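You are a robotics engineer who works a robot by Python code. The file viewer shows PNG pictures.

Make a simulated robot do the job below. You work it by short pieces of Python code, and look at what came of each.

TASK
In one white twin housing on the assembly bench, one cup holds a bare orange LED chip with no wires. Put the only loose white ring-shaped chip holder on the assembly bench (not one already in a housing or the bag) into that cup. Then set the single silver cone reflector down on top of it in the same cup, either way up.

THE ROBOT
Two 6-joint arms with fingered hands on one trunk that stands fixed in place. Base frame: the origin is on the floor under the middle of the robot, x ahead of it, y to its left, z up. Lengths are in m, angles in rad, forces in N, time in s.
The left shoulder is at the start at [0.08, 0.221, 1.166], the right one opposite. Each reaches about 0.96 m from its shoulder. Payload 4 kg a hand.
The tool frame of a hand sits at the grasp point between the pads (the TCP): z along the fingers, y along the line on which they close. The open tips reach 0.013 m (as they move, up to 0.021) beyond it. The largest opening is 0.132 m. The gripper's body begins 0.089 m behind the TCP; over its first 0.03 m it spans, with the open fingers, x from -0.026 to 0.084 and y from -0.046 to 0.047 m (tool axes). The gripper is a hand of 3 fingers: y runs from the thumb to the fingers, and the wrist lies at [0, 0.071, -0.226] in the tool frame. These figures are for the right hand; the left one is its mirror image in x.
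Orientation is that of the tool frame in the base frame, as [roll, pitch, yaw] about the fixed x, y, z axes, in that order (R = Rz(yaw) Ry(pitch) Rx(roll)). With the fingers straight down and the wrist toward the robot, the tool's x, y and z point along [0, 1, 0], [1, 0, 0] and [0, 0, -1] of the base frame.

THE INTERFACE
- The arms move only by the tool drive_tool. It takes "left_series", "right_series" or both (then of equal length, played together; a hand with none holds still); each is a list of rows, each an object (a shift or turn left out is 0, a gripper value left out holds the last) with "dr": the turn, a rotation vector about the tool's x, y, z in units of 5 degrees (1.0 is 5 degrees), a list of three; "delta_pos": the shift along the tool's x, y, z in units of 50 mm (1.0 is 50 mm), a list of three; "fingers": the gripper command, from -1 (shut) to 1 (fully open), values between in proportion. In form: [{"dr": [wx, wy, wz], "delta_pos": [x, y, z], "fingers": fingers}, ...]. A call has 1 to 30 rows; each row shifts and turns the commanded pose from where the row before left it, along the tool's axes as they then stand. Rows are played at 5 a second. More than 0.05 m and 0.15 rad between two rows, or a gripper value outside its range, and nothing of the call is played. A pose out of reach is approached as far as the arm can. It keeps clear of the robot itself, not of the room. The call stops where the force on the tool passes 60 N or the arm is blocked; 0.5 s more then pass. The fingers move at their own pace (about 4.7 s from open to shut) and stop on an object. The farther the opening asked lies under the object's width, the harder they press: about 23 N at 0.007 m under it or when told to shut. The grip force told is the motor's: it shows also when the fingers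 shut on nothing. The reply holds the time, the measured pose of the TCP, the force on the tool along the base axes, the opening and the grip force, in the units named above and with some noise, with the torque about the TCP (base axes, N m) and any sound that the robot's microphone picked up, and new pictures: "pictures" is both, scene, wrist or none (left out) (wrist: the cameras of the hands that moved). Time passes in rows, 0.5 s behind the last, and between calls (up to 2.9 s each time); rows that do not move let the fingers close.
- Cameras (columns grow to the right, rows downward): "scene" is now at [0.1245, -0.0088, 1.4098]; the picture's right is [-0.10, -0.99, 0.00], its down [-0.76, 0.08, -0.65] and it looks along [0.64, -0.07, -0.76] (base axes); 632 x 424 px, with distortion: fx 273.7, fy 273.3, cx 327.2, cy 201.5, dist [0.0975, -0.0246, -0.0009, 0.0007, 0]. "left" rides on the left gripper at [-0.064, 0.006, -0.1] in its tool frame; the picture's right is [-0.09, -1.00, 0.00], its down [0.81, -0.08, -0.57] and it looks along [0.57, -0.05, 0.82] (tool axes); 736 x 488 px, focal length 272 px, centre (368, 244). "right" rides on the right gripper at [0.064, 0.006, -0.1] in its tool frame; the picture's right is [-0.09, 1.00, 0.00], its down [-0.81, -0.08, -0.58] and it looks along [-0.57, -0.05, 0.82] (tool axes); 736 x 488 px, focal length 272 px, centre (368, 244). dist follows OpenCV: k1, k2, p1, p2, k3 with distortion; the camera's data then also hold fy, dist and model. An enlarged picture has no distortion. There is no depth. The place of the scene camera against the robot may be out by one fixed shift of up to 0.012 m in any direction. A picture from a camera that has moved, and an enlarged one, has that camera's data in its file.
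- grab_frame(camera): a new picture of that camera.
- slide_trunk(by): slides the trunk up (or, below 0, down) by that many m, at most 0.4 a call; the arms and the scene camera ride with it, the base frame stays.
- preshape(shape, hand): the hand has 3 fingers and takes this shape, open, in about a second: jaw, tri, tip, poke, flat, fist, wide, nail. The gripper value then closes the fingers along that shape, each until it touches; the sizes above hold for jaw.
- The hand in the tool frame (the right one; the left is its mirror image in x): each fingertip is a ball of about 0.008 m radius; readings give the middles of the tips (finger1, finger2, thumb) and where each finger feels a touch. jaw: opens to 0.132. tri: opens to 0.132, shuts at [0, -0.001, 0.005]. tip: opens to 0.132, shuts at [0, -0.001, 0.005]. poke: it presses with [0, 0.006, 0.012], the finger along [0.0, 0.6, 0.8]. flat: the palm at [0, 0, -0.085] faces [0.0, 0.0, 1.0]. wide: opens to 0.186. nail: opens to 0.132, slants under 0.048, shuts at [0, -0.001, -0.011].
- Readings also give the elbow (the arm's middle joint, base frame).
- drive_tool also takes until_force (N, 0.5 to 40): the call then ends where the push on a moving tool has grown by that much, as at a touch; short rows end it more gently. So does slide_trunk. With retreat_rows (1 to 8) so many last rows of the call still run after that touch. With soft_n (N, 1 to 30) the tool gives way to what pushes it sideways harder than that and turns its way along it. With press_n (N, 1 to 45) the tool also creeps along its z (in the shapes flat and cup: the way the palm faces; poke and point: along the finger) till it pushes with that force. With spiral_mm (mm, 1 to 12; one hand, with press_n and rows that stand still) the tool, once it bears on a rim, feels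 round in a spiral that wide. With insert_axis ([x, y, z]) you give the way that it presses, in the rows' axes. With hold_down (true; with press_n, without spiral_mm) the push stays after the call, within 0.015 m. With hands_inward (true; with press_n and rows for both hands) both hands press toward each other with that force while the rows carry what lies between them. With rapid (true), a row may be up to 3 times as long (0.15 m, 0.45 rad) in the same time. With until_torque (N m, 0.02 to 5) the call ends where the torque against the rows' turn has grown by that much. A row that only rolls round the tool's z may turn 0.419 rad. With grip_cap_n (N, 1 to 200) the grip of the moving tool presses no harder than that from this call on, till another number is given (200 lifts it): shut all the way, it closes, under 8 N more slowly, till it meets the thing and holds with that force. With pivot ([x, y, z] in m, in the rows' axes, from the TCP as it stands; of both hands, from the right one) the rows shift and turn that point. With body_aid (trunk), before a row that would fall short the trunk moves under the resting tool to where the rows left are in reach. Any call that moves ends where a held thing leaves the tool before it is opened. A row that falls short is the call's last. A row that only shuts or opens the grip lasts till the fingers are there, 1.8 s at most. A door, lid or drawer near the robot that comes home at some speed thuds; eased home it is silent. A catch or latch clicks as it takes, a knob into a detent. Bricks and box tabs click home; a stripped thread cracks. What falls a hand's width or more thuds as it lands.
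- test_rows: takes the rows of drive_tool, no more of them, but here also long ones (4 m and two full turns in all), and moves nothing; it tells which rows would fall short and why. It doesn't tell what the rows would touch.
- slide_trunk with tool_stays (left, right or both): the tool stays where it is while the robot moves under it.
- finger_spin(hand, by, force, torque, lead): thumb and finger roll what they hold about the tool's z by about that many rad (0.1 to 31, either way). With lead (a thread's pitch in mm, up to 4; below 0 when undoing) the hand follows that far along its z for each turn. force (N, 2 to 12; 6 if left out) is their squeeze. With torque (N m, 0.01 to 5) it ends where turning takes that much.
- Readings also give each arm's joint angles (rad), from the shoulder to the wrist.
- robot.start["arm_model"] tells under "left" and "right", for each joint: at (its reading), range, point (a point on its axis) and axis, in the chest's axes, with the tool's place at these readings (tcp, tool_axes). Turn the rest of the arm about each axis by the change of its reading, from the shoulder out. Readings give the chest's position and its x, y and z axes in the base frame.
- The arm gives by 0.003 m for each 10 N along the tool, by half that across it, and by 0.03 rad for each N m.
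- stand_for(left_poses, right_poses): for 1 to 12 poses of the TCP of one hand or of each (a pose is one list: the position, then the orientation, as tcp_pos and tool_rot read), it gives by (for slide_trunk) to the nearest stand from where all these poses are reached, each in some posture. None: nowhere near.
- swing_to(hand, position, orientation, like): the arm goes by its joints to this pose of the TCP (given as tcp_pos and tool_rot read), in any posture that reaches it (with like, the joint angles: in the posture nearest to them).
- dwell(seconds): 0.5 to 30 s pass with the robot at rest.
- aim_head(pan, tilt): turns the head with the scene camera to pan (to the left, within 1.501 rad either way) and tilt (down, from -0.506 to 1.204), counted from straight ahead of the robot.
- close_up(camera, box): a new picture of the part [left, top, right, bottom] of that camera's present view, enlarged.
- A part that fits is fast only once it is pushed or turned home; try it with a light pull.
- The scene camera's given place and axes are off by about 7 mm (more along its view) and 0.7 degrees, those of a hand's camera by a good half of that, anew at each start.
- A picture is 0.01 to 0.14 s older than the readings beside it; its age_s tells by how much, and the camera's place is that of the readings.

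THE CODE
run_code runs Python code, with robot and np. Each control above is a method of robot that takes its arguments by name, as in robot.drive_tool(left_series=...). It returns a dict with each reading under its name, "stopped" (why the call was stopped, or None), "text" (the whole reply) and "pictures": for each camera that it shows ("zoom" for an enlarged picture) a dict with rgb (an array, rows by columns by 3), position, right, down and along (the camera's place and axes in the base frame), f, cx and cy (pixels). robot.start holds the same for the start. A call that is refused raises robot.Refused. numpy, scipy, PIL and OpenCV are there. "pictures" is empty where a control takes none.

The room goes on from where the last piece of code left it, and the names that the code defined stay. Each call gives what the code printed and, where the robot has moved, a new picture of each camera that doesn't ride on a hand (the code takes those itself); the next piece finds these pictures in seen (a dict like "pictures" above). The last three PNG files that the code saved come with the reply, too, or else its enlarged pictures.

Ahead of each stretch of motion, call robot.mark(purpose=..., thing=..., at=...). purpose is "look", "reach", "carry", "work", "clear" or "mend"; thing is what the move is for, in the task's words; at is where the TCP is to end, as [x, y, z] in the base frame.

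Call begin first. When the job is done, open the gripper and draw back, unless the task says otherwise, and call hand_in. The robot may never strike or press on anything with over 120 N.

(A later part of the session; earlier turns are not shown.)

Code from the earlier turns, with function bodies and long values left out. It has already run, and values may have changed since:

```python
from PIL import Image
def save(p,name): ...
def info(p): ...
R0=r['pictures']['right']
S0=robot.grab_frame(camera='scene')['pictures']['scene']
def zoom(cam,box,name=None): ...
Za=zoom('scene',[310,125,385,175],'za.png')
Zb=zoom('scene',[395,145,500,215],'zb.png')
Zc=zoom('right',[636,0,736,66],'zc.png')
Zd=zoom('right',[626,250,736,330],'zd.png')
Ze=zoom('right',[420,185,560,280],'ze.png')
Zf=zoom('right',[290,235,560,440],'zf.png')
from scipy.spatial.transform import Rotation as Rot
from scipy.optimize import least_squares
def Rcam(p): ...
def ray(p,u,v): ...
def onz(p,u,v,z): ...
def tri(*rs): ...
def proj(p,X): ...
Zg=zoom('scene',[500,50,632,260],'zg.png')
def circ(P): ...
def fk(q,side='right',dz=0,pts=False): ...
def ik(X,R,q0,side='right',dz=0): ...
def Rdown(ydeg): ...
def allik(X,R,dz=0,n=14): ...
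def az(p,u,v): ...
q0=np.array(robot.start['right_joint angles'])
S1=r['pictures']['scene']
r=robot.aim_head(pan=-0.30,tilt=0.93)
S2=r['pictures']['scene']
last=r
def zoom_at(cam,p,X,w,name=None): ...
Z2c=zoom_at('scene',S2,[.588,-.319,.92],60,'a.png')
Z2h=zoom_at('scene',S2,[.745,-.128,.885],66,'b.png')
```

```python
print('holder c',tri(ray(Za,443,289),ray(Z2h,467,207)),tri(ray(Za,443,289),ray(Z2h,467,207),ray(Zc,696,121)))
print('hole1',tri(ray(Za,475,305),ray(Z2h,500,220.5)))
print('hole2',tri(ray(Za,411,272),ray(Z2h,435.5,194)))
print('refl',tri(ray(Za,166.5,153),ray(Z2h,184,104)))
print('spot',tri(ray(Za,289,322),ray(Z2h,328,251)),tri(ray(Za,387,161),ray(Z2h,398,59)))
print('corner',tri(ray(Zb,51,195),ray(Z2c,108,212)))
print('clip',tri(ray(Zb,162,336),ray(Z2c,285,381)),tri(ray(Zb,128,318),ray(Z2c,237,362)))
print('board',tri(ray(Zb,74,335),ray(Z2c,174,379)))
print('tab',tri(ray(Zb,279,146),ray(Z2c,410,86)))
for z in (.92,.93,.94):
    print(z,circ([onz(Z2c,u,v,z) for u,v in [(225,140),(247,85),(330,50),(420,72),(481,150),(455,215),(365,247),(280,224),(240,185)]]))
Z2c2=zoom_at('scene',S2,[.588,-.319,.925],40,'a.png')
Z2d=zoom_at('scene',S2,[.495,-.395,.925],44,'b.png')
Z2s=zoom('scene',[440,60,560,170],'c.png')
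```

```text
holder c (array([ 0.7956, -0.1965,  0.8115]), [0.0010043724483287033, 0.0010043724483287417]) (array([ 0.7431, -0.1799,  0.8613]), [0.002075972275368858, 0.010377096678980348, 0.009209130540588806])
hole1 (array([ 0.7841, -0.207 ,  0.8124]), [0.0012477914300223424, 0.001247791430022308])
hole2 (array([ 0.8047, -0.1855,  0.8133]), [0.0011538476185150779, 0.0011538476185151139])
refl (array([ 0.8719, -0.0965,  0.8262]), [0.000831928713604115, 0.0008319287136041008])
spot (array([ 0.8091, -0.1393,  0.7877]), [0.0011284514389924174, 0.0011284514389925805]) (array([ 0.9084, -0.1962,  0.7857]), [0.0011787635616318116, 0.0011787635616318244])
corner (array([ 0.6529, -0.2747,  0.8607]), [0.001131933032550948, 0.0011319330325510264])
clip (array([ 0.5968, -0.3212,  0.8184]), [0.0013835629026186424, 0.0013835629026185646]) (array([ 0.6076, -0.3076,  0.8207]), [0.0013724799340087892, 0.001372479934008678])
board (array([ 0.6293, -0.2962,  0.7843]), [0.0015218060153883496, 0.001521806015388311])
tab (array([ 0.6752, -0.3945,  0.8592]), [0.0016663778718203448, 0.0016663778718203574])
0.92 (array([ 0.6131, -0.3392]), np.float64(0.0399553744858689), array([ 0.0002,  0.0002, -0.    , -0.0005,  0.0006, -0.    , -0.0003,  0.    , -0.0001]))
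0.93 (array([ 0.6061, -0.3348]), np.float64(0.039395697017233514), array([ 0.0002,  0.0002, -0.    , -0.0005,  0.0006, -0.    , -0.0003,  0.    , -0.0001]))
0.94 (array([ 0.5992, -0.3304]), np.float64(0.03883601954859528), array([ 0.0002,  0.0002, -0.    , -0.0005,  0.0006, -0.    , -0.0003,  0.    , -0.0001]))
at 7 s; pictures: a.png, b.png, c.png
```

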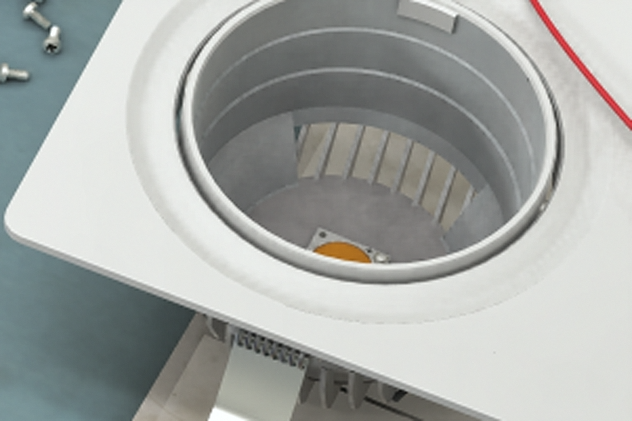

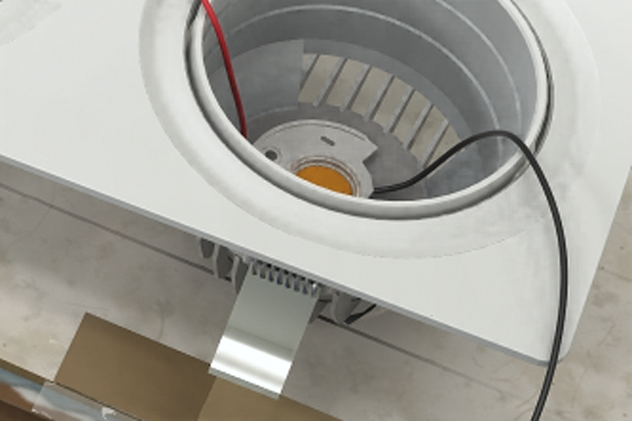

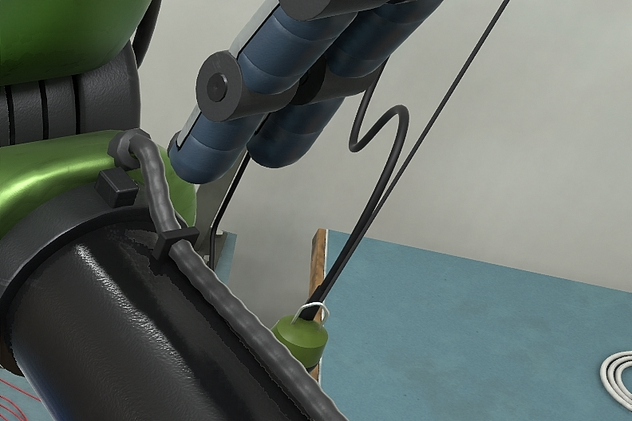

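```python
print('driver top',tri(ray(Zg,588,114),ray(Z2s,301,330)), az(Z2s,507,0),az(Z2s,400,107),az(Z2s,355,148))
zh=.8115
c=onz(Z2h,467,207,zh)
for u,v in [(419,201),(499,179),(435,238),(517,212),(500,220.5),(435.5,194),(469,180),(465,235)]:
    d=onz(Z2h,u,v,zh)-c; print((u,v),np.linalg.norm(d).round(4),np.degrees(np.arctan2(d[1],d[0])).round(1))
cc,rr,_=circ([onz(Z2c,u,v,.864) for u,v in [(225,140),(247,85),(330,50),(420,72),(481,150),(455,215),(365,247),(280,224),(240,185)]]); print('cup',cc,rr)
for z in (.80,.805,.81,.815):
    print(z,'floor',circ([onz(Z2c2,u,v,z) for u,v in [(246,216),(270,192),(310,178),(360,181),(400,196),(435,223),(449,252)]])[:2],
      'chip',onz(Z2c2,319,228,z),onz(Z2c2,391,256,z))
for z in (.82,.825,.83,.835):
    print(z,'cone top',circ([onz(Z2c2,u,v,z) for u,v in [(211,162),(240,127),(290,110),(345,106),(410,121),(470,156),(505,200)]])[:2])
c2=onz(Z2d,323,187,.812)
for u,v in [(271,155),(327,141),(377,143)]:
    d=onz(Z2d,u,v,.812)-c2; print('nb',np.linalg.norm(d).round(4),np.degrees(np.arctan2(d[1],d[0])).round(1))
qn=[-.1,.6,0,1.1,-.3,-1.3,-2.6]
for dz in (.23,.1,.07):
  for nm,X,yd in (('h up',[.796,-.197,1.06],165),('h',[.796,-.197,.812],165),('c up',[.653,-.364,.93],150),('c',[.653,-.364,.82],150),('r',[.872,-.0965,.82],172),('r up',[.872,-.0965,.92],172)):
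    q,e=ik(np.array(X),Rdown(yd),qn,dz=dz); P=fk(q,dz=dz,pts=True)[2]; print(dz,nm,q.round(2),round(e,4),'elb',P[3].round(2),'wr',P[5].round(2))
dz=.23
q0=np.array(last['right_joint angles']); q1,e=ik(np.array([.79,-.197,1.06]),Rdown(165),qn,dz=dz)
def off(qa,qb):
    A,B=fk(qa,dz=dz)[0],fk(qb,dz=dz)[0];u=(B-A)/np.linalg.norm(B-A)
    return max(np.linalg.norm(np.cross(fk(qa+(qb-qa)*s,dz=dz)[0]-A,u)) for s in np.linspace(0,1,40))
for s in (.45,.48,.5,.52,.55):
    qm=q0+(q1-q0)*s; print(s,qm.round(2),fk(qm,dz=dz)[0],off(q0,qm),off(qm,q1))
```

```text
driver top (array([ 0.511 , -0.5934,  1.1365]), [0.0006728650335248873, 0.0006728650335247457]) (np.float64(-55.2), np.float64(-21.7)) (np.float64(-53.7), np.float64(-26.2)) (np.float64(-52.9), np.float64(-28.2))
(419, 201) 0.0201 63.6
(499, 179) 0.02 -57.6
(435, 238) 0.0208 125.3
(517, 212) 0.0207 -114.6
(500, 220.5) 0.0154 -135.1
(435.5, 194) 0.0149 44.7
(469, 180) 0.0146 -19.3
(465, 235) 0.0149 160.8
cup [ 0.6519 -0.3639] 0.04308956831022312
0.8 floor (array([ 0.6576, -0.3689]), np.float64(0.026728531612302715)) chip [ 0.6695 -0.3678  0.8   ] [ 0.6564 -0.3812  0.8   ]
0.805 floor (array([ 0.6544, -0.3668]), np.float64(0.026568269400930232)) chip [ 0.6661 -0.3657  0.805 ] [ 0.6532 -0.3791  0.805 ]
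0.81 floor (array([ 0.6511, -0.3647]), np.float64(0.026408007189569167)) chip [ 0.6628 -0.3637  0.81  ] [ 0.6499 -0.377   0.81  ]
0.815 floor (array([ 0.6479, -0.3627]), np.float64(0.026247744978174784)) chip [ 0.6595 -0.3616  0.815 ] [ 0.6467 -0.3748  0.815 ]
0.82 cone top (array([ 0.6526, -0.3662]), np.float64(0.03889147705483486))
0.825 cone top (array([ 0.6494, -0.3641]), np.float64(0.03865255656671709))
0.83 cone top (array([ 0.6461, -0.362 ]), np.float64(0.038413636078614956))
0.835 cone top (array([ 0.6428, -0.3599]), np.float64(0.03817471559050513))
nb 0.0154 32.6
nb 0.0147 -30.8
nb 0.0213 -67.1
0.23 h up [-0.07  0.9   0.    1.05 -0.22 -1.28 -2.82] 0.0 elb [ 0.4  -0.2   1.19] wr [ 0.73 -0.18  1.29]
0.23 h [-0.06  0.96  0.    0.21 -0.43 -0.51 -2.51] 0.0191 elb [ 0.41 -0.2   1.21] wr [ 0.71 -0.18  1.04]
0.23 c up [ 0.21  0.43  0.    1.5  -0.21 -1.26 -2.83] 0.0 elb [ 0.27 -0.26  1.07] wr [ 0.59 -0.33  1.16]
0.23 c [ 0.21  0.4   0.    1.22 -0.25 -0.96 -2.75] 0.0 elb [ 0.26 -0.26  1.07] wr [ 0.59 -0.33  1.05]
0.23 r [-0.18  1.    0.    0.21 -0.44 -0.45 -2.49] 0.0826 elb [ 0.41 -0.16  1.23] wr [ 0.71 -0.11  1.07]
0.23 r up [-0.18  1.12  0.    0.21 -0.35 -0.61 -2.61] 0.0477 elb [ 0.43 -0.16  1.27] wr [ 0.75 -0.1   1.15]
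0.1 h up [-0.07  1.07  0.    1.11 -0.21 -1.51 -2.87] 0.0 elb [ 0.43 -0.2   1.12] wr [ 0.73 -0.18  1.29]
0.1 h [-0.07  0.85  0.    0.81 -0.25 -1.   -2.75] 0.0 elb [ 0.38 -0.2   1.05] wr [ 0.73 -0.18  1.04]
0.1 c up [ 0.21  0.57  0.    1.68 -0.2  -1.57 -2.9 ] 0.0 elb [ 0.31 -0.27  0.97] wr [ 0.59 -0.33  1.16]
0.1 c [ 0.21  0.44  0.    1.54 -0.21 -1.31 -2.84] 0.0 elb [ 0.27 -0.26  0.94] wr [ 0.59 -0.33  1.05]
0.1 r [-0.18  1.16  0.    0.21 -0.33 -0.66 -2.63] 0.0395 elb [ 0.43 -0.16  1.15] wr [ 0.76 -0.1   1.05]
0.1 r up [-0.18  1.3   0.    0.21 -0.28 -0.82 -2.7 ] 0.0198 elb [ 0.44 -0.15  1.2 ] wr [ 0.78 -0.09  1.15]
0.07 h up [-0.07  1.12  0.    1.1  -0.21 -1.55 -2.88] 0.0 elb [ 0.43 -0.2   1.11] wr [ 0.73 -0.18  1.29]
0.07 h [-0.07  0.85  0.    0.89 -0.24 -1.08 -2.77] 0.0 elb [ 0.38 -0.2   1.02] wr [ 0.73 -0.18  1.04]
0.07 c up [ 0.21  0.61  0.    1.7  -0.2  -1.64 -2.91] 0.0 elb [ 0.32 -0.27  0.95] wr [ 0.59 -0.33  1.16]
0.07 c [ 0.21  0.47  0.    1.59 -0.21 -1.39 -2.86] 0.0 elb [ 0.28 -0.26  0.92] wr [ 0.59 -0.33  1.05]
0.07 r [-0.18  1.2   0.    0.21 -0.31 -0.71 -2.66] 0.0324 elb [ 0.44 -0.16  1.14] wr [ 0.76 -0.09  1.05]
0.07 r up [-0.18  1.34  0.    0.21 -0.27 -0.87 -2.72] 0.0162 elb [ 0.45 -0.15  1.19] wr [ 0.78 -0.09  1.15]
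0.45 [-0.    1.17  0.    1.74 -0.08  0.46 -1.29] [ 0.4878 -0.1244  1.8148] 0.1435355280248937 0.2665779583894376
0.48 [-0.01  1.15  0.    1.7  -0.09  0.37 -1.37] [ 0.5414 -0.1221  1.8116] 0.16246863146361248 0.2417582419248003
0.5 [-0.01  1.14  0.    1.68 -0.09  0.3  -1.43] [ 0.5775 -0.121   1.8051] 0.17553886657886414 0.22538801083135454
0.52 [-0.01  1.13  0.    1.65 -0.1   0.24 -1.48] [ 0.6135 -0.1203  1.7952] 0.18893104142849643 0.20923827532890846
0.55 [-0.01  1.12  0.    1.62 -0.1   0.14 -1.57] [ 0.6663 -0.1199  1.7738] 0.2095931158673021 0.18556790290608102
at 7 s; pictures: none, as the robot has not moved
```

```python
def eul(R): return Rot.from_matrix(R).as_euler('xyz').tolist()
def Rof(r): return Rot.from_euler('xyz',r['right_tool_rot']).as_matrix()
def show(r):
    print('\n'.join(l for l in r['text'].split('\n') if not l.startswith(('left_','chest axes','head'))))
Xa=np.array([.792,-.197,1.11]); Ra=Rdown(168)
q1,e=ik(Xa,Ra,qn,dz=dz)
qm=q0+(q1-q0)*.515; print(qm,q1,off(q0,qm),off(qm,q1))
Xm,Rm=fk(qm,dz=dz)
assert max(off(q0,qm),off(qm,q1))<.2
robot.mark(purpose='reach',thing='white ring-shaped chip holder',at=Xa.tolist())
r=robot.preshape(shape='tip',hand='right'); show(r); rTip=r
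F132=robot.grab_frame(camera='right')['pictures']['right']
r=robot.swing_to(hand='right',position=Xm.tolist(),orientation=eul(Rm),like=qm.tolist()); show(r); last=r
if r['stopped'] is None:
    r=robot.swing_to(hand='right',position=Xa.tolist(),orientation=eul(Ra),like=q1.tolist()); show(r); last=r
H1=robot.grab_frame(camera='right')['pictures']['right']; rH1=r; save(H1,'a.png')
```

```text
[-0.0066  1.1663  0.      1.6793 -0.0735  0.2129 -1.5061] [-0.0608  0.9415  0.      1.1221 -0.1757 -1.3863 -2.9   ] 0.1880796562040171 0.20779932370677104
Traceback (most recent call last):
  File "code11", line 10, in <module>
    assert max(off(q0,qm),off(qm,q1))<.2
           ^^^^^^^^^^^^^^^^^^^^^^^^^^^^^
AssertionError
at 7 s; pictures: none, as the robot has not moved
```

```python
res=[]
for s2 in (.3,.5,.7,1.0,1.4):
  for s4 in (.1,.2,.3,.4,.5,.6,.7):
    for q6 in (.35,.25,-.2,-.3):
        qm=q0+(q1-q0)*.52; qm[1]=q0[1]+(q1[1]-q0[1])*s2; qm[3]=q0[3]+(q1[3]-q0[3])*s4; qm[5]=q6
        res.append((max(off(q0,qm),off(qm,q1)),s2,s4,q6,qm))
res.sort(key=lambda x:x[0])
for x in res[:14]: print(np.round(x[:4],3),fk(x[4],dz=dz)[0])
```

```text
[0.175 1.4   0.4   0.35 ] [ 0.6309 -0.1212  1.6271]
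[0.18 1.4  0.3  0.25] [ 0.5961 -0.123   1.6517]
[0.187 1.4   0.5   0.35 ] [ 0.6838 -0.1208  1.5933]
[0.187 1.4   0.4   0.25 ] [ 0.652  -0.1226  1.6217]
[0.187 1.    0.5   0.35 ] [ 0.6373 -0.1211  1.7015]
[0.191 1.4   0.3   0.35 ] [ 0.5745 -0.1216  1.6547]
[0.193 0.7   0.6   0.35 ] [ 0.6485 -0.1211  1.754 ]
[0.193 1.    0.4   0.25 ] [ 0.6008 -0.1229  1.7236]
[0.194 1.    0.6   0.35 ] [ 0.6924 -0.1207  1.6715]
[0.194 1.    0.5   0.25 ] [ 0.6587 -0.1225  1.6976]
[0.195 0.5   0.7   0.35 ] [ 0.6713 -0.1209  1.7819]
[0.197 1.4   0.2   0.25 ] [ 0.5371 -0.1234  1.6751]
[0.197 0.5   0.6   0.25 ] [ 0.6347 -0.1227  1.8038]
[0.199 0.7   0.5   0.25 ] [ 0.6115 -0.1229  1.7751]
at 7 s; pictures: none, as the robot has not moved
```

```python
qm=q0+(q1-q0)*.52; qm[1]=q1[1]; qm[3]=q0[3]+(q1[3]-q0[3])*.53; qm[5]=.35
print(off(q0,qm),off(qm,q1))
Xm,Rm=fk(qm,dz=dz)
robot.mark(purpose='reach',thing='white ring-shaped chip holder',at=Xa.tolist())
r=robot.preshape(shape='tip',hand='right'); show(r); rTip=r; last=r
F132=robot.grab_frame(camera='right')['pictures']['right']
r=robot.swing_to(hand='right',position=Xm.tolist(),orientation=eul(Rm),like=qm.tolist()); show(r); last=r
if r['stopped'] is None:
    r=robot.swing_to(hand='right',position=Xa.tolist(),orientation=eul(Ra),like=q1.tolist()); show(r); last=r
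H1=robot.grab_frame(camera='right')['pictures']['right']; rH1=r; save(H1,'a.png')
```

```text
0.18513674447135214 0.18226759081876676
time: 7.5
right_tcp_pos: [0.2481, -0.2314, 1.4585]
right_tool_rot: [-3.139, -0.001, 1.57]
right_force: [0.0, 0.8, 0.0]
right_torque: [0.03, 0.0, -0.02]
right_width: 0.132
right_gripper_force: 0.1
right_shape: tip
right_fingertips: [[0.0118, 0.074, 0.0043], [-0.0125, 0.0744, 0.0044], [0.0002, -0.0755, 0.0039]]
right_joint angles: [0.051, 1.405, 0.0, 2.271, 0.035, 1.911, -0.026]
right_elbow: [0.4562, -0.2385, 1.3728]
trunk travel left (down, up): [-0.648, 0.192]
chest position: [0.0045, 0.0005, 1.395]
Traceback (most recent call last):
  File "code13", line 8, in <module>
    r=robot.swing_to(hand='right',position=Xm.tolist(),orientation=eul(Rm),like=qm.tolist()); show(r); last=r
Refused: it found no way there; nothing moved
at 7 s; pictures: scene
```

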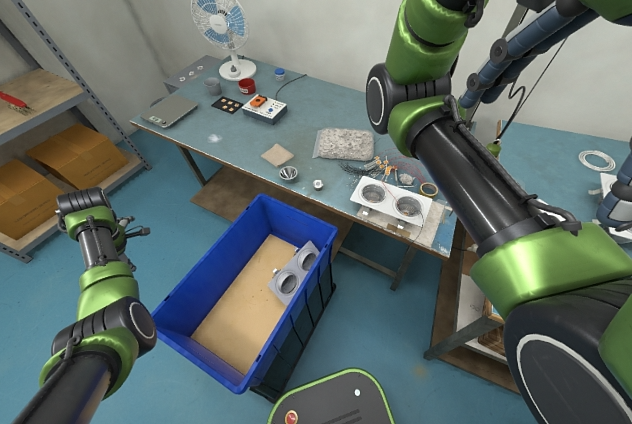

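```python
def rows_from(poses,fing=None):
    out=[]
    for i in range(1,len(poses)):
        (Xp,Rp),(X,R)=poses[i-1],poses[i]
        row={'delta_pos':(Rp.T@(X-Xp)/.05).tolist(),'dr':(Rot.from_matrix(Rp.T@R).as_rotvec()/np.radians(5)).tolist()}
        if fing is not None and fing[i-1] is not None: row['fingers']=float(fing[i-1])
        out.append(row)
    return out
def mx(rows): return max(np.linalg.norm(r['delta_pos'])*.05 for r in rows),max(np.linalg.norm(r['dr'])*np.radians(5) for r in rows)
q0=np.array(last['right_joint angles'])
def prof(n,ramp=3):
    w=np.minimum(1,np.minimum(np.arange(1,n+1),np.arange(n,0,-1))/(ramp+1)); return np.r_[0,np.cumsum(w)/w.sum()]
ps=[fk(q0+(q1-q0)*s,dz=dz) for s in prof(30)]
rows=rows_from(ps); print(mx(rows))
t=robot.test_rows(right_series=rows); print(t)
```

```text
(np.float64(0.07232966816003748), np.float64(0.21693441500973662))
{'stopped': None, 'text': "right hand would fall short: row 2, 3, 4, 5, 6, 7, 8, 9 (row 2: the arm would meet the robot's body; short by 0.018 m and 0.122 rad; another posture of the arm reaches the last pose; with body_aid the robot looks for a place from which the rows are in reach)\nright fingertips at the last pose, as now bent (base frame): [[0.72, -0.192, 1.102], [0.725, -0.168, 1.102], [0.869, -0.211, 1.103]]", 'right hand would fall short': "row 2, 3, 4, 5, 6, 7, 8, 9 (row 2: the arm would meet the robot's body; short by 0.018 m and 0.122 rad; another posture of the arm reaches the last pose; with body_aid the robot looks for a place from which the rows are in reach)", 'right fingertips at the last pose, as now bent (base frame)': [[0.72, -0.192, 1.102], [0.725, -0.168, 1.102], [0.869, -0.211, 1.103]], 'pictures': {}}
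at 7 s; pictures: scene
```

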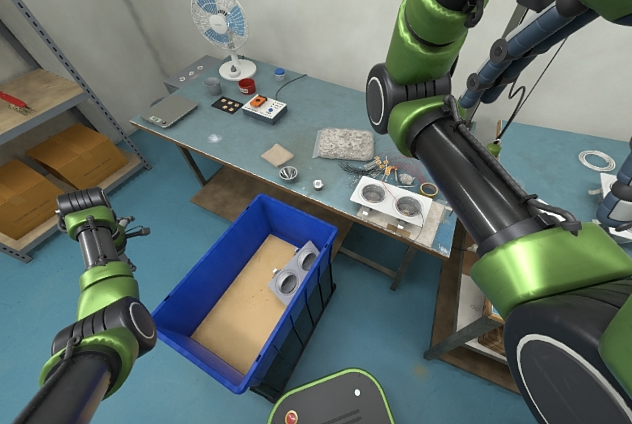

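```python
def jpath(s,k4,k6):
    w=np.array([s,1-(1-s)**k4,0,1-(1-s)**k4,s,s**k6,s**k6]); return q0+(q1-q0)*w
def resample(f,n,ramp=3,N=300):
    S=np.linspace(0,1,N); P=[f(s) for s in S]
    d=[max(np.linalg.norm(P[i+1][0]-P[i][0])/.05,Rot.from_matrix(P[i][1].T@P[i+1][1]).magnitude()/.15) for i in range(N-1)]
    L=np.r_[0,np.cumsum(d)]; ss=np.interp(prof(n,ramp)*L[-1],L,S); return [f(s) for s in ss],ss,L[-1]
for k4,k6 in ((1.5,1.),(2,1.),(1.5,1.2),(2,1.2),(3,1.)):
    ps,ss,L=resample(lambda s:fk(jpath(s,k4,k6),dz=dz),30)
    rows=rows_from(ps); t=robot.test_rows(right_series=rows)
    print(k4,k6,round(L,1),np.round(mx(rows),3),t['text'][:200]); print(np.array([p[0] for p in ps[::3]]).round(2).tolist())
```

```text
1.5 1.0 38.4 [0.071 0.213] right hand would fall short: row 2, 3, 4, 5, 6, 7, 8 (row 2: the arm would meet the robot's body; short by 0.015 m and 0.105 rad; another posture of the arm reaches the last pose; with body_aid the ro
[[0.24, -0.23, 1.46], [0.22, -0.22, 1.49], [0.21, -0.19, 1.59], [0.28, -0.16, 1.71], [0.43, -0.14, 1.78], [0.63, -0.13, 1.78], [0.8, -0.12, 1.67], [0.91, -0.13, 1.49], [0.92, -0.15, 1.29], [0.85, -0.18, 1.15], [0.79, -0.2, 1.11]]
2 1.0 38.4 [0.07  0.213] right hand would fall short: row 2, 3, 4, 5, 6, 7 (row 2: the arm would meet the robot's body; short by 0.012 m and 0.105 rad; another posture of the arm reaches the last pose; with body_aid the robot
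[[0.24, -0.23, 1.46], [0.23, -0.22, 1.49], [0.23, -0.19, 1.59], [0.31, -0.17, 1.69], [0.46, -0.14, 1.76], [0.66, -0.13, 1.74], [0.83, -0.12, 1.62], [0.93, -0.13, 1.44], [0.93, -0.15, 1.26], [0.85, -0.18, 1.14], [0.79, -0.2, 1.11]]
1.5 1.2 38.4 [0.069 0.213] right hand would fall short: row 2, 3, 4, 5, 6 (row 2: the arm would meet the robot's body; short by 0.006 m and 0.052 rad; another posture of the arm reaches the last pose; with body_aid the robot lo
[[0.24, -0.23, 1.46], [0.23, -0.22, 1.49], [0.24, -0.19, 1.59], [0.31, -0.16, 1.69], [0.46, -0.14, 1.76], [0.65, -0.12, 1.75], [0.82, -0.12, 1.64], [0.92, -0.13, 1.47], [0.92, -0.15, 1.28], [0.85, -0.18, 1.14], [0.79, -0.2, 1.11]]
2 1.2 38.4 [0.067 0.214] every row is in reach
right fingertips at the last pose, as now bent (base frame): [[0.72, -0.191, 1.102], [0.725, -0.168, 1.102], [0.869, -0.21, 1.103]]
[[0.24, -0.23, 1.46], [0.24, -0.22, 1.49], [0.26, -0.19, 1.58], [0.34, -0.17, 1.68], [0.49, -0.14, 1.73], [0.68, -0.12, 1.71], [0.84, -0.12, 1.6], [0.93, -0.12, 1.43], [0.93, -0.15, 1.25], [0.85, -0.18, 1.14], [0.79, -0.2, 1.11]]
3 1.0 38.6 [0.067 0.214] right hand would fall short: row 2, 3, 4 (row 2: the arm would meet the robot's body; short by 0.006 m and 0.052 rad; another posture of the arm reaches the last pose; with body_aid the robot looks fo
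[[0.24, -0.23, 1.46], [0.23, -0.22, 1.49], [0.26, -0.2, 1.58], [0.35, -0.17, 1.67], [0.51, -0.15, 1.72], [0.69, -0.13, 1.68], [0.85, -0.12, 1.56], [0.94, -0.13, 1.4], [0.93, -0.15, 1.24], [0.85, -0.18, 1.14], [0.79, -0.2, 1.11]]
at 7 s; pictures: scene
```

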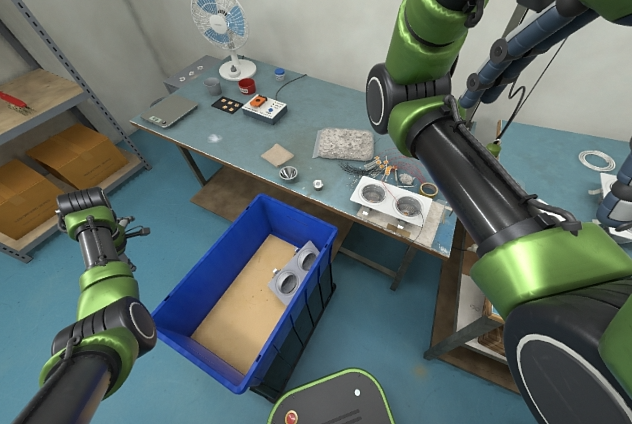

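```python
def fw(w): return 2*w/.132-1
ps,ss,L=resample(lambda s:fk(jpath(s,2,1.35),dz=dz),42,ramp=2)
fing=[fw(.10)]*12+[fw(.07)]*30
rows=rows_from(ps,fing); print(mx(rows))
t=robot.test_rows(right_series=rows[:30]); print(t['text'][:100])
assert t['text'].startswith('every')
robot.mark(purpose='reach',thing='white ring-shaped chip holder',at=Xa.tolist())
r=robot.drive_tool(right_series=rows[:12],pictures='wrist'); last=r; F100=r['pictures']['right']; rF100=r
print(r['stopped'],r['right_joint angles'],jpath(ss[12],2,1.35))
t=robot.test_rows(right_series=rows[12:]); print(t['text'][:300])
if r['stopped'] is None and t['text'].startswith('every'):
    r=robot.drive_tool(right_series=rows[12:],pictures='wrist'); last=r; show(r)
    H1=r['pictures']['right']; rH1=r; save(H1,'a.png')
```

```text
(np.float64(0.044251688760802654), np.float64(0.14423465606132435))
every row is in reach
right fingertips at the last pose, as now bent (base frame): [[0.908, -0.071, 
None [0.021, 1.168, 0.0, 1.691, -0.024, 1.25, -0.59] [ 0.0173  1.168   0.      1.6836 -0.0284  1.2592 -0.5941]
every row is in reach
right fingertips at the last pose, as now bent (base frame): [[0.736, -0.195, 1.102], [0.741, -0.172, 1.102], [0.853, -0.208, 1.103]]
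time: 17.7
right_tcp_pos: [0.795, -0.1951, 1.1053]
right_tool_rot: [3.138, 0.002, -1.781]
right_force: [-0.1, 0.1, -0.1]
right_torque: [-0.01, -0.04, 0.02]
right_width: 0.0692
right_gripper_force: 0.1
right_shape: tip
right_fingertips: [[0.0122, 0.0432, 0.0052], [-0.0127, 0.0432, 0.0055], [-0.0004, -0.0438, 0.0042]]
right_joint angles: [-0.061, 0.939, 0.0, 1.131, -0.173, -1.393, -2.899]
right_elbow: [0.4036, -0.2005, 1.2049]
right joints allow a turn about the tool's z of: [1.222, 0.0]
trunk travel left (down, up): [-0.648, 0.192]
chest position: [0.0051, -0.0004, 1.3958]
at 18 s; pictures: scene, a.png
```

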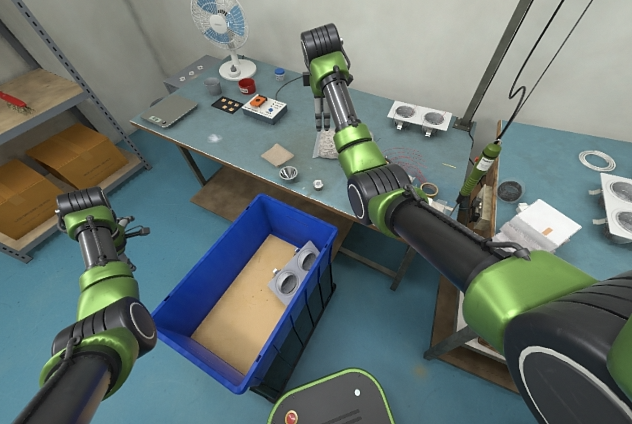

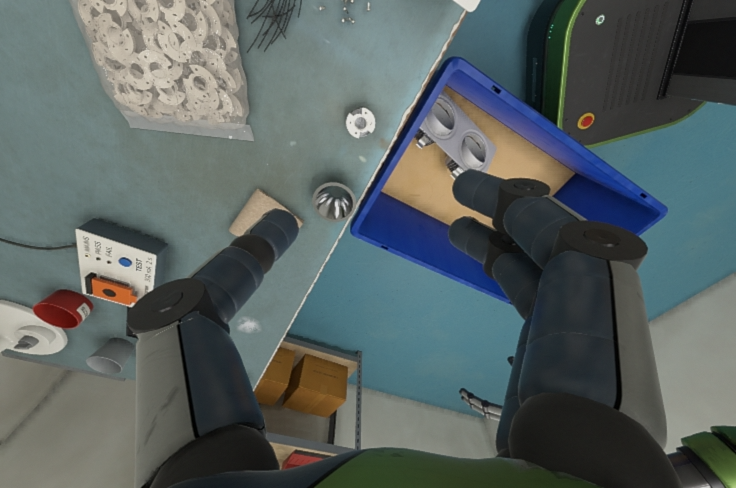

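```python
print(info(H1))
H1h=zoom_at('right',H1,[.796,-.197,.8115],72,'a.png')
H1r=zoom_at('right',H1,[.872,-.0965,.82],90,'b.png')
S3=robot.grab_frame(camera='scene')['pictures']['scene']
Z3=zoom('scene',[380,90,460,143],'c.png')
```

```text
{'position': [0.7758, -0.2581, 1.2052], 'right': [-0.9545, 0.2981, 0.0039], 'down': [0.2462, 0.7804, 0.5748], 'along': [0.1684, 0.5496, -0.8183], 'f': 272.2, 'cx': 368.0, 'cy': 244.0, 'age_s': 0.028, 'rgb': (488, 736, 3)}
at 18 s; pictures: a.png, b.png, c.png
```

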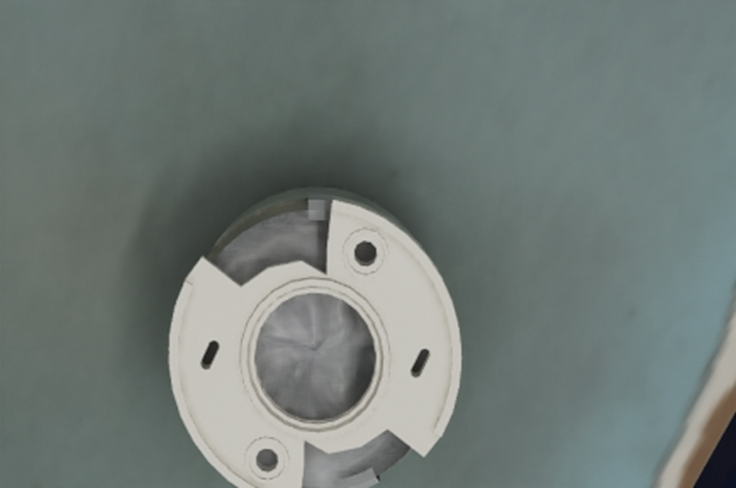

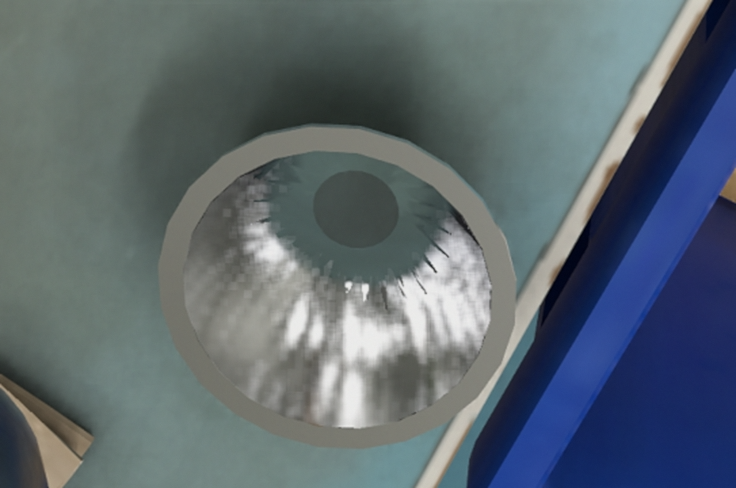

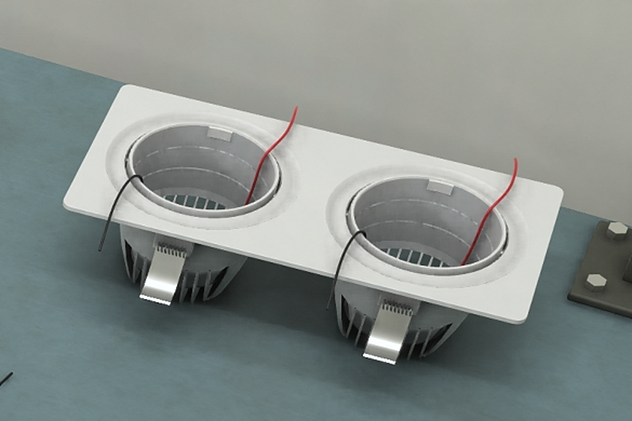

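```python
for nm,hp,a,b in (('holder',(H1h,315,357),(443,289),(467,207)),('hole1',(H1h,366,252),(475,305),(500,220.5)),('hole2',(H1h,267,459),(411,272),(435.5,194)),('refl',(H1r,337,289),(166.5,153),(184,104))):
    print(nm,tri(ray(*hp),ray(Za,*a)),tri(ray(*hp),ray(Z2h,*b)))
for z in (.82,.825,.83):
    print(z,'holder',circ([onz(H1h,u,v,z) for u,v in [(204,257),(178,303),(168,360),(182,428),(220,475),(332,200),(385,218),(438,270),(461,350),(452,410),(426,456)]]))
for z in (.835,.84,.845):
    print(z,'refl',circ([onz(H1r,u,v,z) for u,v in [(160,280),(195,182),(320,124),(440,160),(515,290),(470,402),(350,447),(215,393)]])[:2],
      circ([onz(H1r,u,v,z) for u,v in [(184,280),(220,192),(325,151),(430,183),(492,295),(455,383),(350,428),(230,380)]])[:2])
# finger tips in scene camera
Rn=Rof(last); tips=np.array(last['right_tcp_pos'])+np.array(last['right_fingertips'])@Rn.T
Z3t=zoom_at('scene',S3,last['right_tcp_pos'],60,'a.png'); print(proj(Z3t,tips))
print(proj(H1,tips))
H1t=zoom('right',[220,120,580,360],'b.png'); print(proj(H1t,tips))
save(F100,'c.png'); print(rF100['right_fingertips'])
```

```text
holder (array([ 0.8043, -0.1916,  0.8077]), [0.00623601513035028, 0.006236015130350194]) (array([ 0.8036, -0.1923,  0.8068]), [0.0073373701561468, 0.007337370156146908])
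hole1 (array([ 0.7939, -0.202 ,  0.8075]), [0.006488898061222525, 0.006488898061222577]) (array([ 0.7932, -0.2029,  0.8061]), [0.007828583439181936, 0.007828583439181967])
hole2 (array([ 0.8146, -0.1811,  0.8085]), [0.005865644176197701, 0.00586564417619764]) (array([ 0.8138, -0.1819,  0.8076]), [0.007161142648077443, 0.007161142648077307])
refl (array([ 0.8796, -0.0944,  0.8225]), [0.0026309268544417934, 0.0026309268544418315]) (array([ 0.8786, -0.0952,  0.8227]), [0.003660898292086961, 0.0036608982920867915])
0.82 holder (array([ 0.8062, -0.1877]), np.float64(0.01897513203848277), array([-0.0004, -0.0002,  0.0001,  0.0004,  0.0001,  0.0001,  0.0002,  0.0002,  0.    , -0.0001, -0.0003]))
0.825 holder (array([ 0.8058, -0.1886]), np.float64(0.018728829701527103), array([-0.0004, -0.0002,  0.0001,  0.0004,  0.0001,  0.0001,  0.0002,  0.0002,  0.    , -0.0001, -0.0003]))
0.83 holder (array([ 0.8054, -0.1895]), np.float64(0.01848252736457494), array([-0.0004, -0.0002,  0.    ,  0.0004,  0.0001,  0.0001,  0.0002,  0.0002,  0.    , -0.0001, -0.0003]))
0.835 refl (array([ 0.8777, -0.0965]), np.float64(0.03276439146839835)) (array([ 0.8779, -0.0963]), np.float64(0.028267125706275372))
0.84 refl (array([ 0.8763, -0.0986]), np.float64(0.032321868623055625)) (array([ 0.8765, -0.0985]), np.float64(0.0278853438895941))
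0.845 refl (array([ 0.8749, -0.1008]), np.float64(0.03187934577772533)) (array([ 0.8751, -0.1007]), np.float64(0.02750356207292855))
[[377.6052 318.8285]
 [289.52   324.5798]
 [314.1574 130.8587]]
[[467.6313 197.1125]
 [461.3178 244.8383]
 [273.6996 239.0396]]
[[505.4567 156.7747]
 [492.6211 253.8043]
 [111.1812 242.0152]]
[[0.0122, 0.0575, 0.0043], [-0.0126, 0.0579, 0.0048], [-0.0003, -0.0589, 0.0038]]
at 18 s; pictures: a.png, b.png, c.png
```

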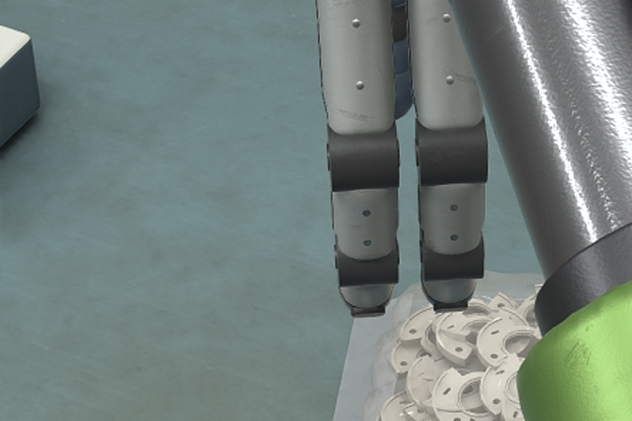

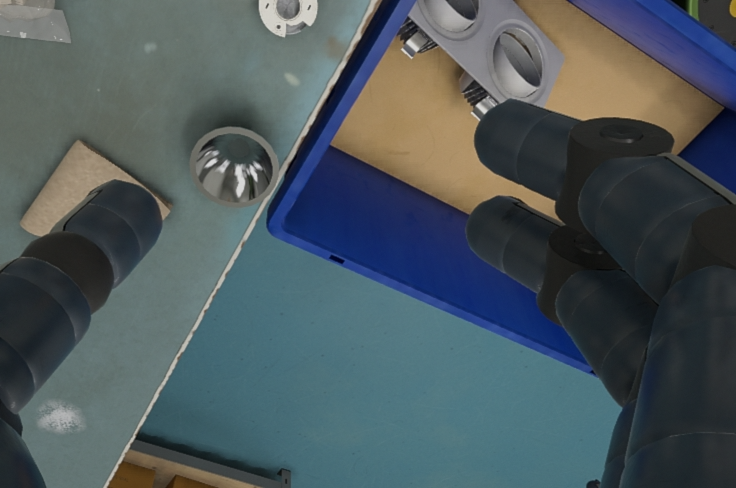

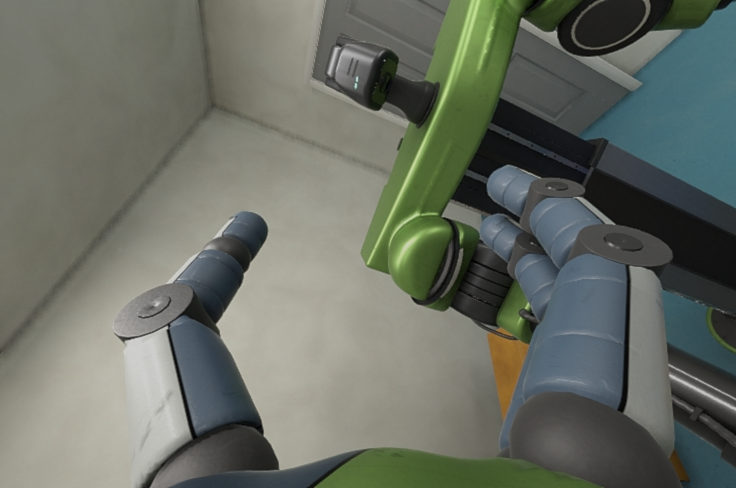

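```python
T70a=zoom('right',[420,160,570,260],'a.png')
T70b=zoom('right',[215,190,335,270],'b.png')
def crop(p,box,s=6):
    im=Image.fromarray(np.asarray(p['rgb']).astype(np.uint8)).crop(box); return im.resize((im.width*s,im.height*s),Image.BICUBIC)
W=Image.new('RGB',(1200,1200))
W.paste(crop(F132,(160,190,260,290)),(0,0)); W.paste(crop(F132,(495,150,595,250)),(600,0))
W.paste(crop(F100,(190,190,290,290)),(0,600)); W.paste(crop(F100,(465,155,565,255)),(600,600)); W.save('c.png')
```

```text
at 18 s; pictures: a.png, b.png, c.png
```

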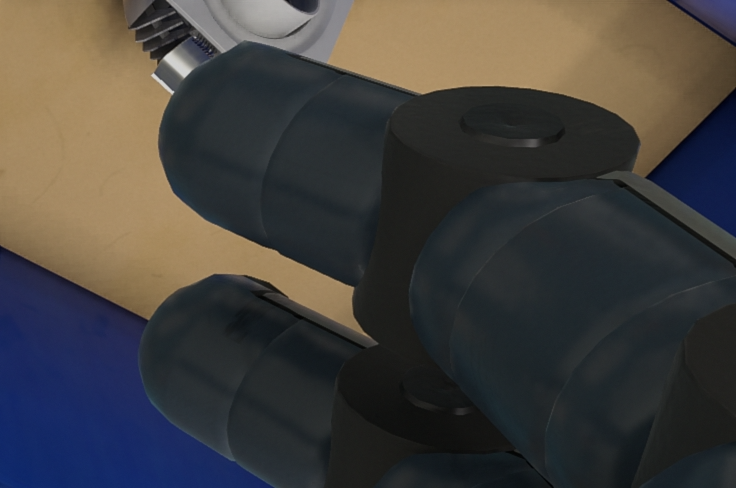

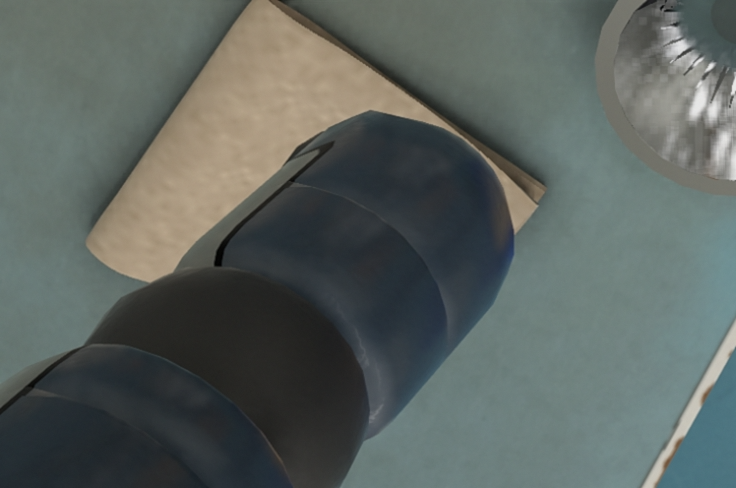

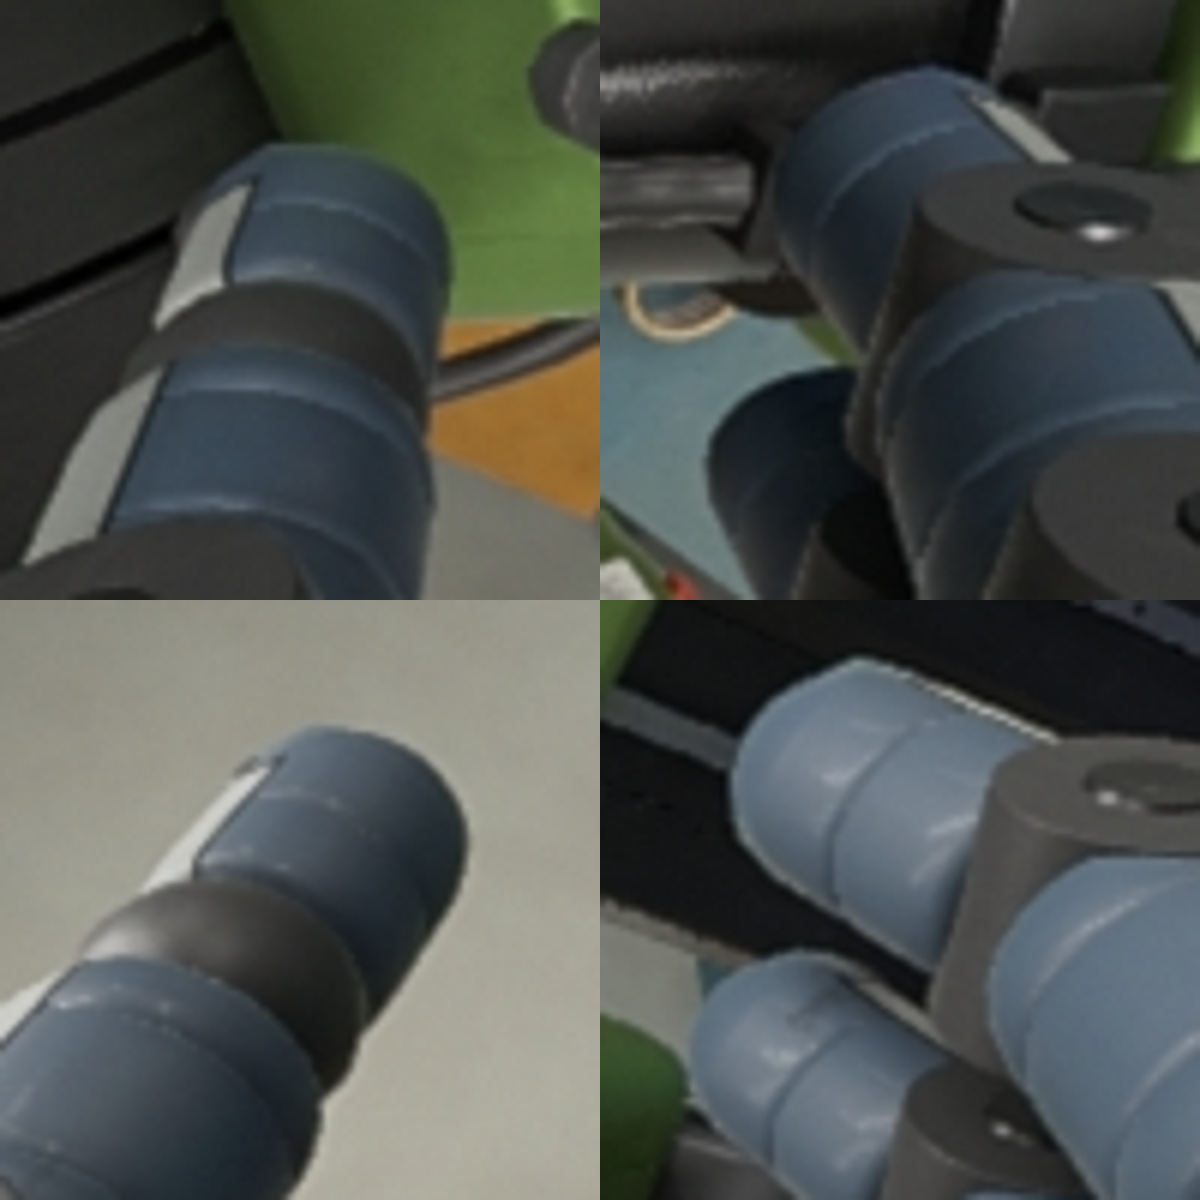

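```python
def nrm(p,u,v): return np.array([(u-p['cx'])/p['f'],(v-p['cy'])/p['f'],1.])
def camtool(p,r):
    R=Rof(r); return R.T@(np.array(p['position'])-r['right_tcp_pos']),R.T@Rcam(p)
print(camtool(H1,rH1),camtool(F100,rF100),camtool(R0,robot.start))
ct0=np.mean([camtool(*x)[0] for x in ((H1,rH1),(F100,rF100),(R0,robot.start),(F132,rTip))],0)
cR0=Rot.from_matrix([camtool(*x)[1] for x in ((H1,rH1),(F100,rF100),(R0,robot.start),(F132,rTip))]).mean().as_matrix()
sil=[]
def add(p,pts,c,off=(0,0),box=(0,0),s=1,th=0):
    for u,v in pts: sil.append((nrm(p,(u-off[0])/s+box[0],(v-off[1])/s+box[1]),np.array(c),th))
add(T70a,[(222,53),(188,76),(165,110),(158,145),(174,190),(205,217)],[.0122,.0432,.0053])
add(T70a,[(214,274),(175,291),(148,322),(138,360),(148,398),(175,423)],[-.0124,.0432,.0053])
add(T70b,[(372,110),(430,123),(475,150),(503,190),(515,235),(505,280)],[0,-.0438,.0042],th=1)
add(F132,[(275,145),(340,146),(400,168),(440,210),(453,265)],[0,-.0753,.004],(0,0),(160,190),6,1)
add(F132,[(930,66),(860,85),(805,125),(775,185),(783,240)],[.0122,.0742,.0046],(600,0),(495,150),6)
add(F132,[(800,370),(745,398),(708,450),(712,505)],[-.0124,.0742,.0046],(600,0),(495,150),6)
add(F100,[(315,727),(380,733),(435,770),(467,835),(457,890)],[0,-.0589,.0038],(0,600),(190,190),6,1)
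add(F100,[(820,672),(765,705),(735,765),(735,820),(768,868)],[.0122,.0577,.0046],(600,600),(465,155),6)
add(F100,[(790,950),(735,975),(697,1020),(692,1075),(718,1120)],[-.0124,.0577,.0046],(600,600),(465,155),6)
def silres(x,rb):
    t=ct0+x[:3]; R=Rot.from_rotvec(x[3:6]).as_matrix()@cR0; o=[]
    for n,c,th in sil:
        d=R@n; d/=np.linalg.norm(d); o.append(np.linalg.norm(np.cross(c-t,d))-rb[th])
    return np.array(o)
s=least_squares(lambda x:np.r_[silres(x,x[6:8])/.0004,x[:3]/.004,x[3:6]/.006,(x[6:8]-[.008,.009])/.0004],np.r_[np.zeros(6),.008,.009])
print(s.x,silres(s.x,s.x[6:]).std(),np.sqrt(np.diag(np.linalg.inv(s.jac.T@s.jac))))
cal=s.x[:6].copy()
def fix(p,c=None):
    c=cal if c is None else c
    Rc=Rot.from_matrix(Rcam(p)).as_matrix(); Rt=Rc@cR0.T; q=dict(p)
    q['position']=np.array(p['position'])+Rt@c[:3]; Rn=Rt@Rot.from_rotvec(c[3:6]).as_matrix()@cR0
    q['right'],q['down'],q['along']=Rn.T; return q
def intool(p,c=None):
    c=cal if c is None else c
    q=dict(p); q['position']=ct0+c[:3]; q['right'],q['down'],q['along']=(Rot.from_rotvec(c[3:6]).as_matrix()@cR0).T; return q
def onx(p,u,v,x):
    o,d=ray(p,u,v); return o+d*(x-o[0])/d[0]
print('70: dip',onx(intool(T70a),513,122,.0222),'pip',onx(intool(H1),600,238,.0232),'thumb pip',onx(intool(H1),169,301,.012))
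print('100: dip',onx(intool(F100),557,186,.0222),'pip',onx(intool(F100),623,242,.0232))
print('132: dip',onx(intool(F132),575.5,184.5,.0222),'pip',onx(intool(F132),609,239,.0232))
for z in (.80,.81,.82): print(onz(fix(H1h),315,357,z),onz(fix(H1r),337,289,z+.015))
```

```text
(array([ 0.0654,  0.006 , -0.1   ]), array([[-0.0924, -0.8157, -0.571 ],
       [ 0.9957, -0.0759, -0.053 ],
       [-0.0001, -0.5734,  0.8193]])) (array([ 0.0641,  0.0071, -0.0996]), array([[-0.0911, -0.8132, -0.5748],
       [ 0.9958, -0.0749, -0.0517],
       [-0.0011, -0.5771,  0.8167]])) (array([ 0.0637,  0.0048, -0.1   ]), array([[-0.0908, -0.8147, -0.5727],
       [ 0.9959, -0.0751, -0.0511],
       [-0.0014, -0.575 ,  0.8182]]))
[-0.0006 -0.0034 -0.0038 -0.0041 -0.0083 -0.0026  0.008   0.0088] 0.0004267189327852581 [0.0006 0.0007 0.0005 0.0041 0.0055 0.0029 0.0002 0.0002]
70: dip [ 0.0222  0.0519 -0.0186] pip [ 0.0232  0.0534 -0.0516] thumb pip [ 0.012  -0.0572 -0.0512]
100: dip [ 0.0222  0.0608 -0.0213] pip [ 0.0232  0.057  -0.0537]
132: dip [ 0.0222  0.0666 -0.0213] pip [ 0.0232  0.055  -0.0523]
[ 0.8103 -0.18    0.8   ] [ 0.8867 -0.0827  0.815 ]
[ 0.8095 -0.1819  0.81  ] [ 0.884  -0.0871  0.825 ]
[ 0.8088 -0.1838  0.82  ] [ 0.8813 -0.0916  0.835 ]
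at 18 s; pictures: none, as the robot has not moved
```

```python
robot.mark(purpose='reach',thing='white ring-shaped chip holder',at=[.795,-.195,.875])
r=robot.slide_trunk(by=-0.23); show(r); last=r; print(r['left_force'])
H2=robot.grab_frame(camera='right')['pictures']['right']; rH2=r; save(H2,'a.png')
H2h=zoom_at('right',fix(H2),[.809,-.183,.808],150,'b.png')
H2r=zoom_at('right',fix(H2),[.884,-.087,.81],170,'c.png')
```

```text
time: 20.9
right_tcp_pos: [0.7956, -0.1951, 0.877]
right_tool_rot: [3.136, 0.002, -1.781]
right_force: [-0.3, 0.2, 0.0]
right_torque: [-0.03, 0.01, 0.03]
right_width: 0.0692
right_gripper_force: 0.0
right_shape: tip
right_fingertips: [[0.0122, 0.0432, 0.0052], [-0.0127, 0.0432, 0.0055], [-0.0004, -0.0438, 0.0042]]
right_joint angles: [-0.059, 0.942, 0.0, 1.129, -0.171, -1.396, -2.901]
right_elbow: [0.4043, -0.199, 0.9771]
trunk travel left (down, up): [-0.418, 0.422]
chest position: [0.0046, 0.0007, 1.1662]
[0.3, 0.5, 1.1]
at 21 s; pictures: scene, a.png, b.png, c.png
```

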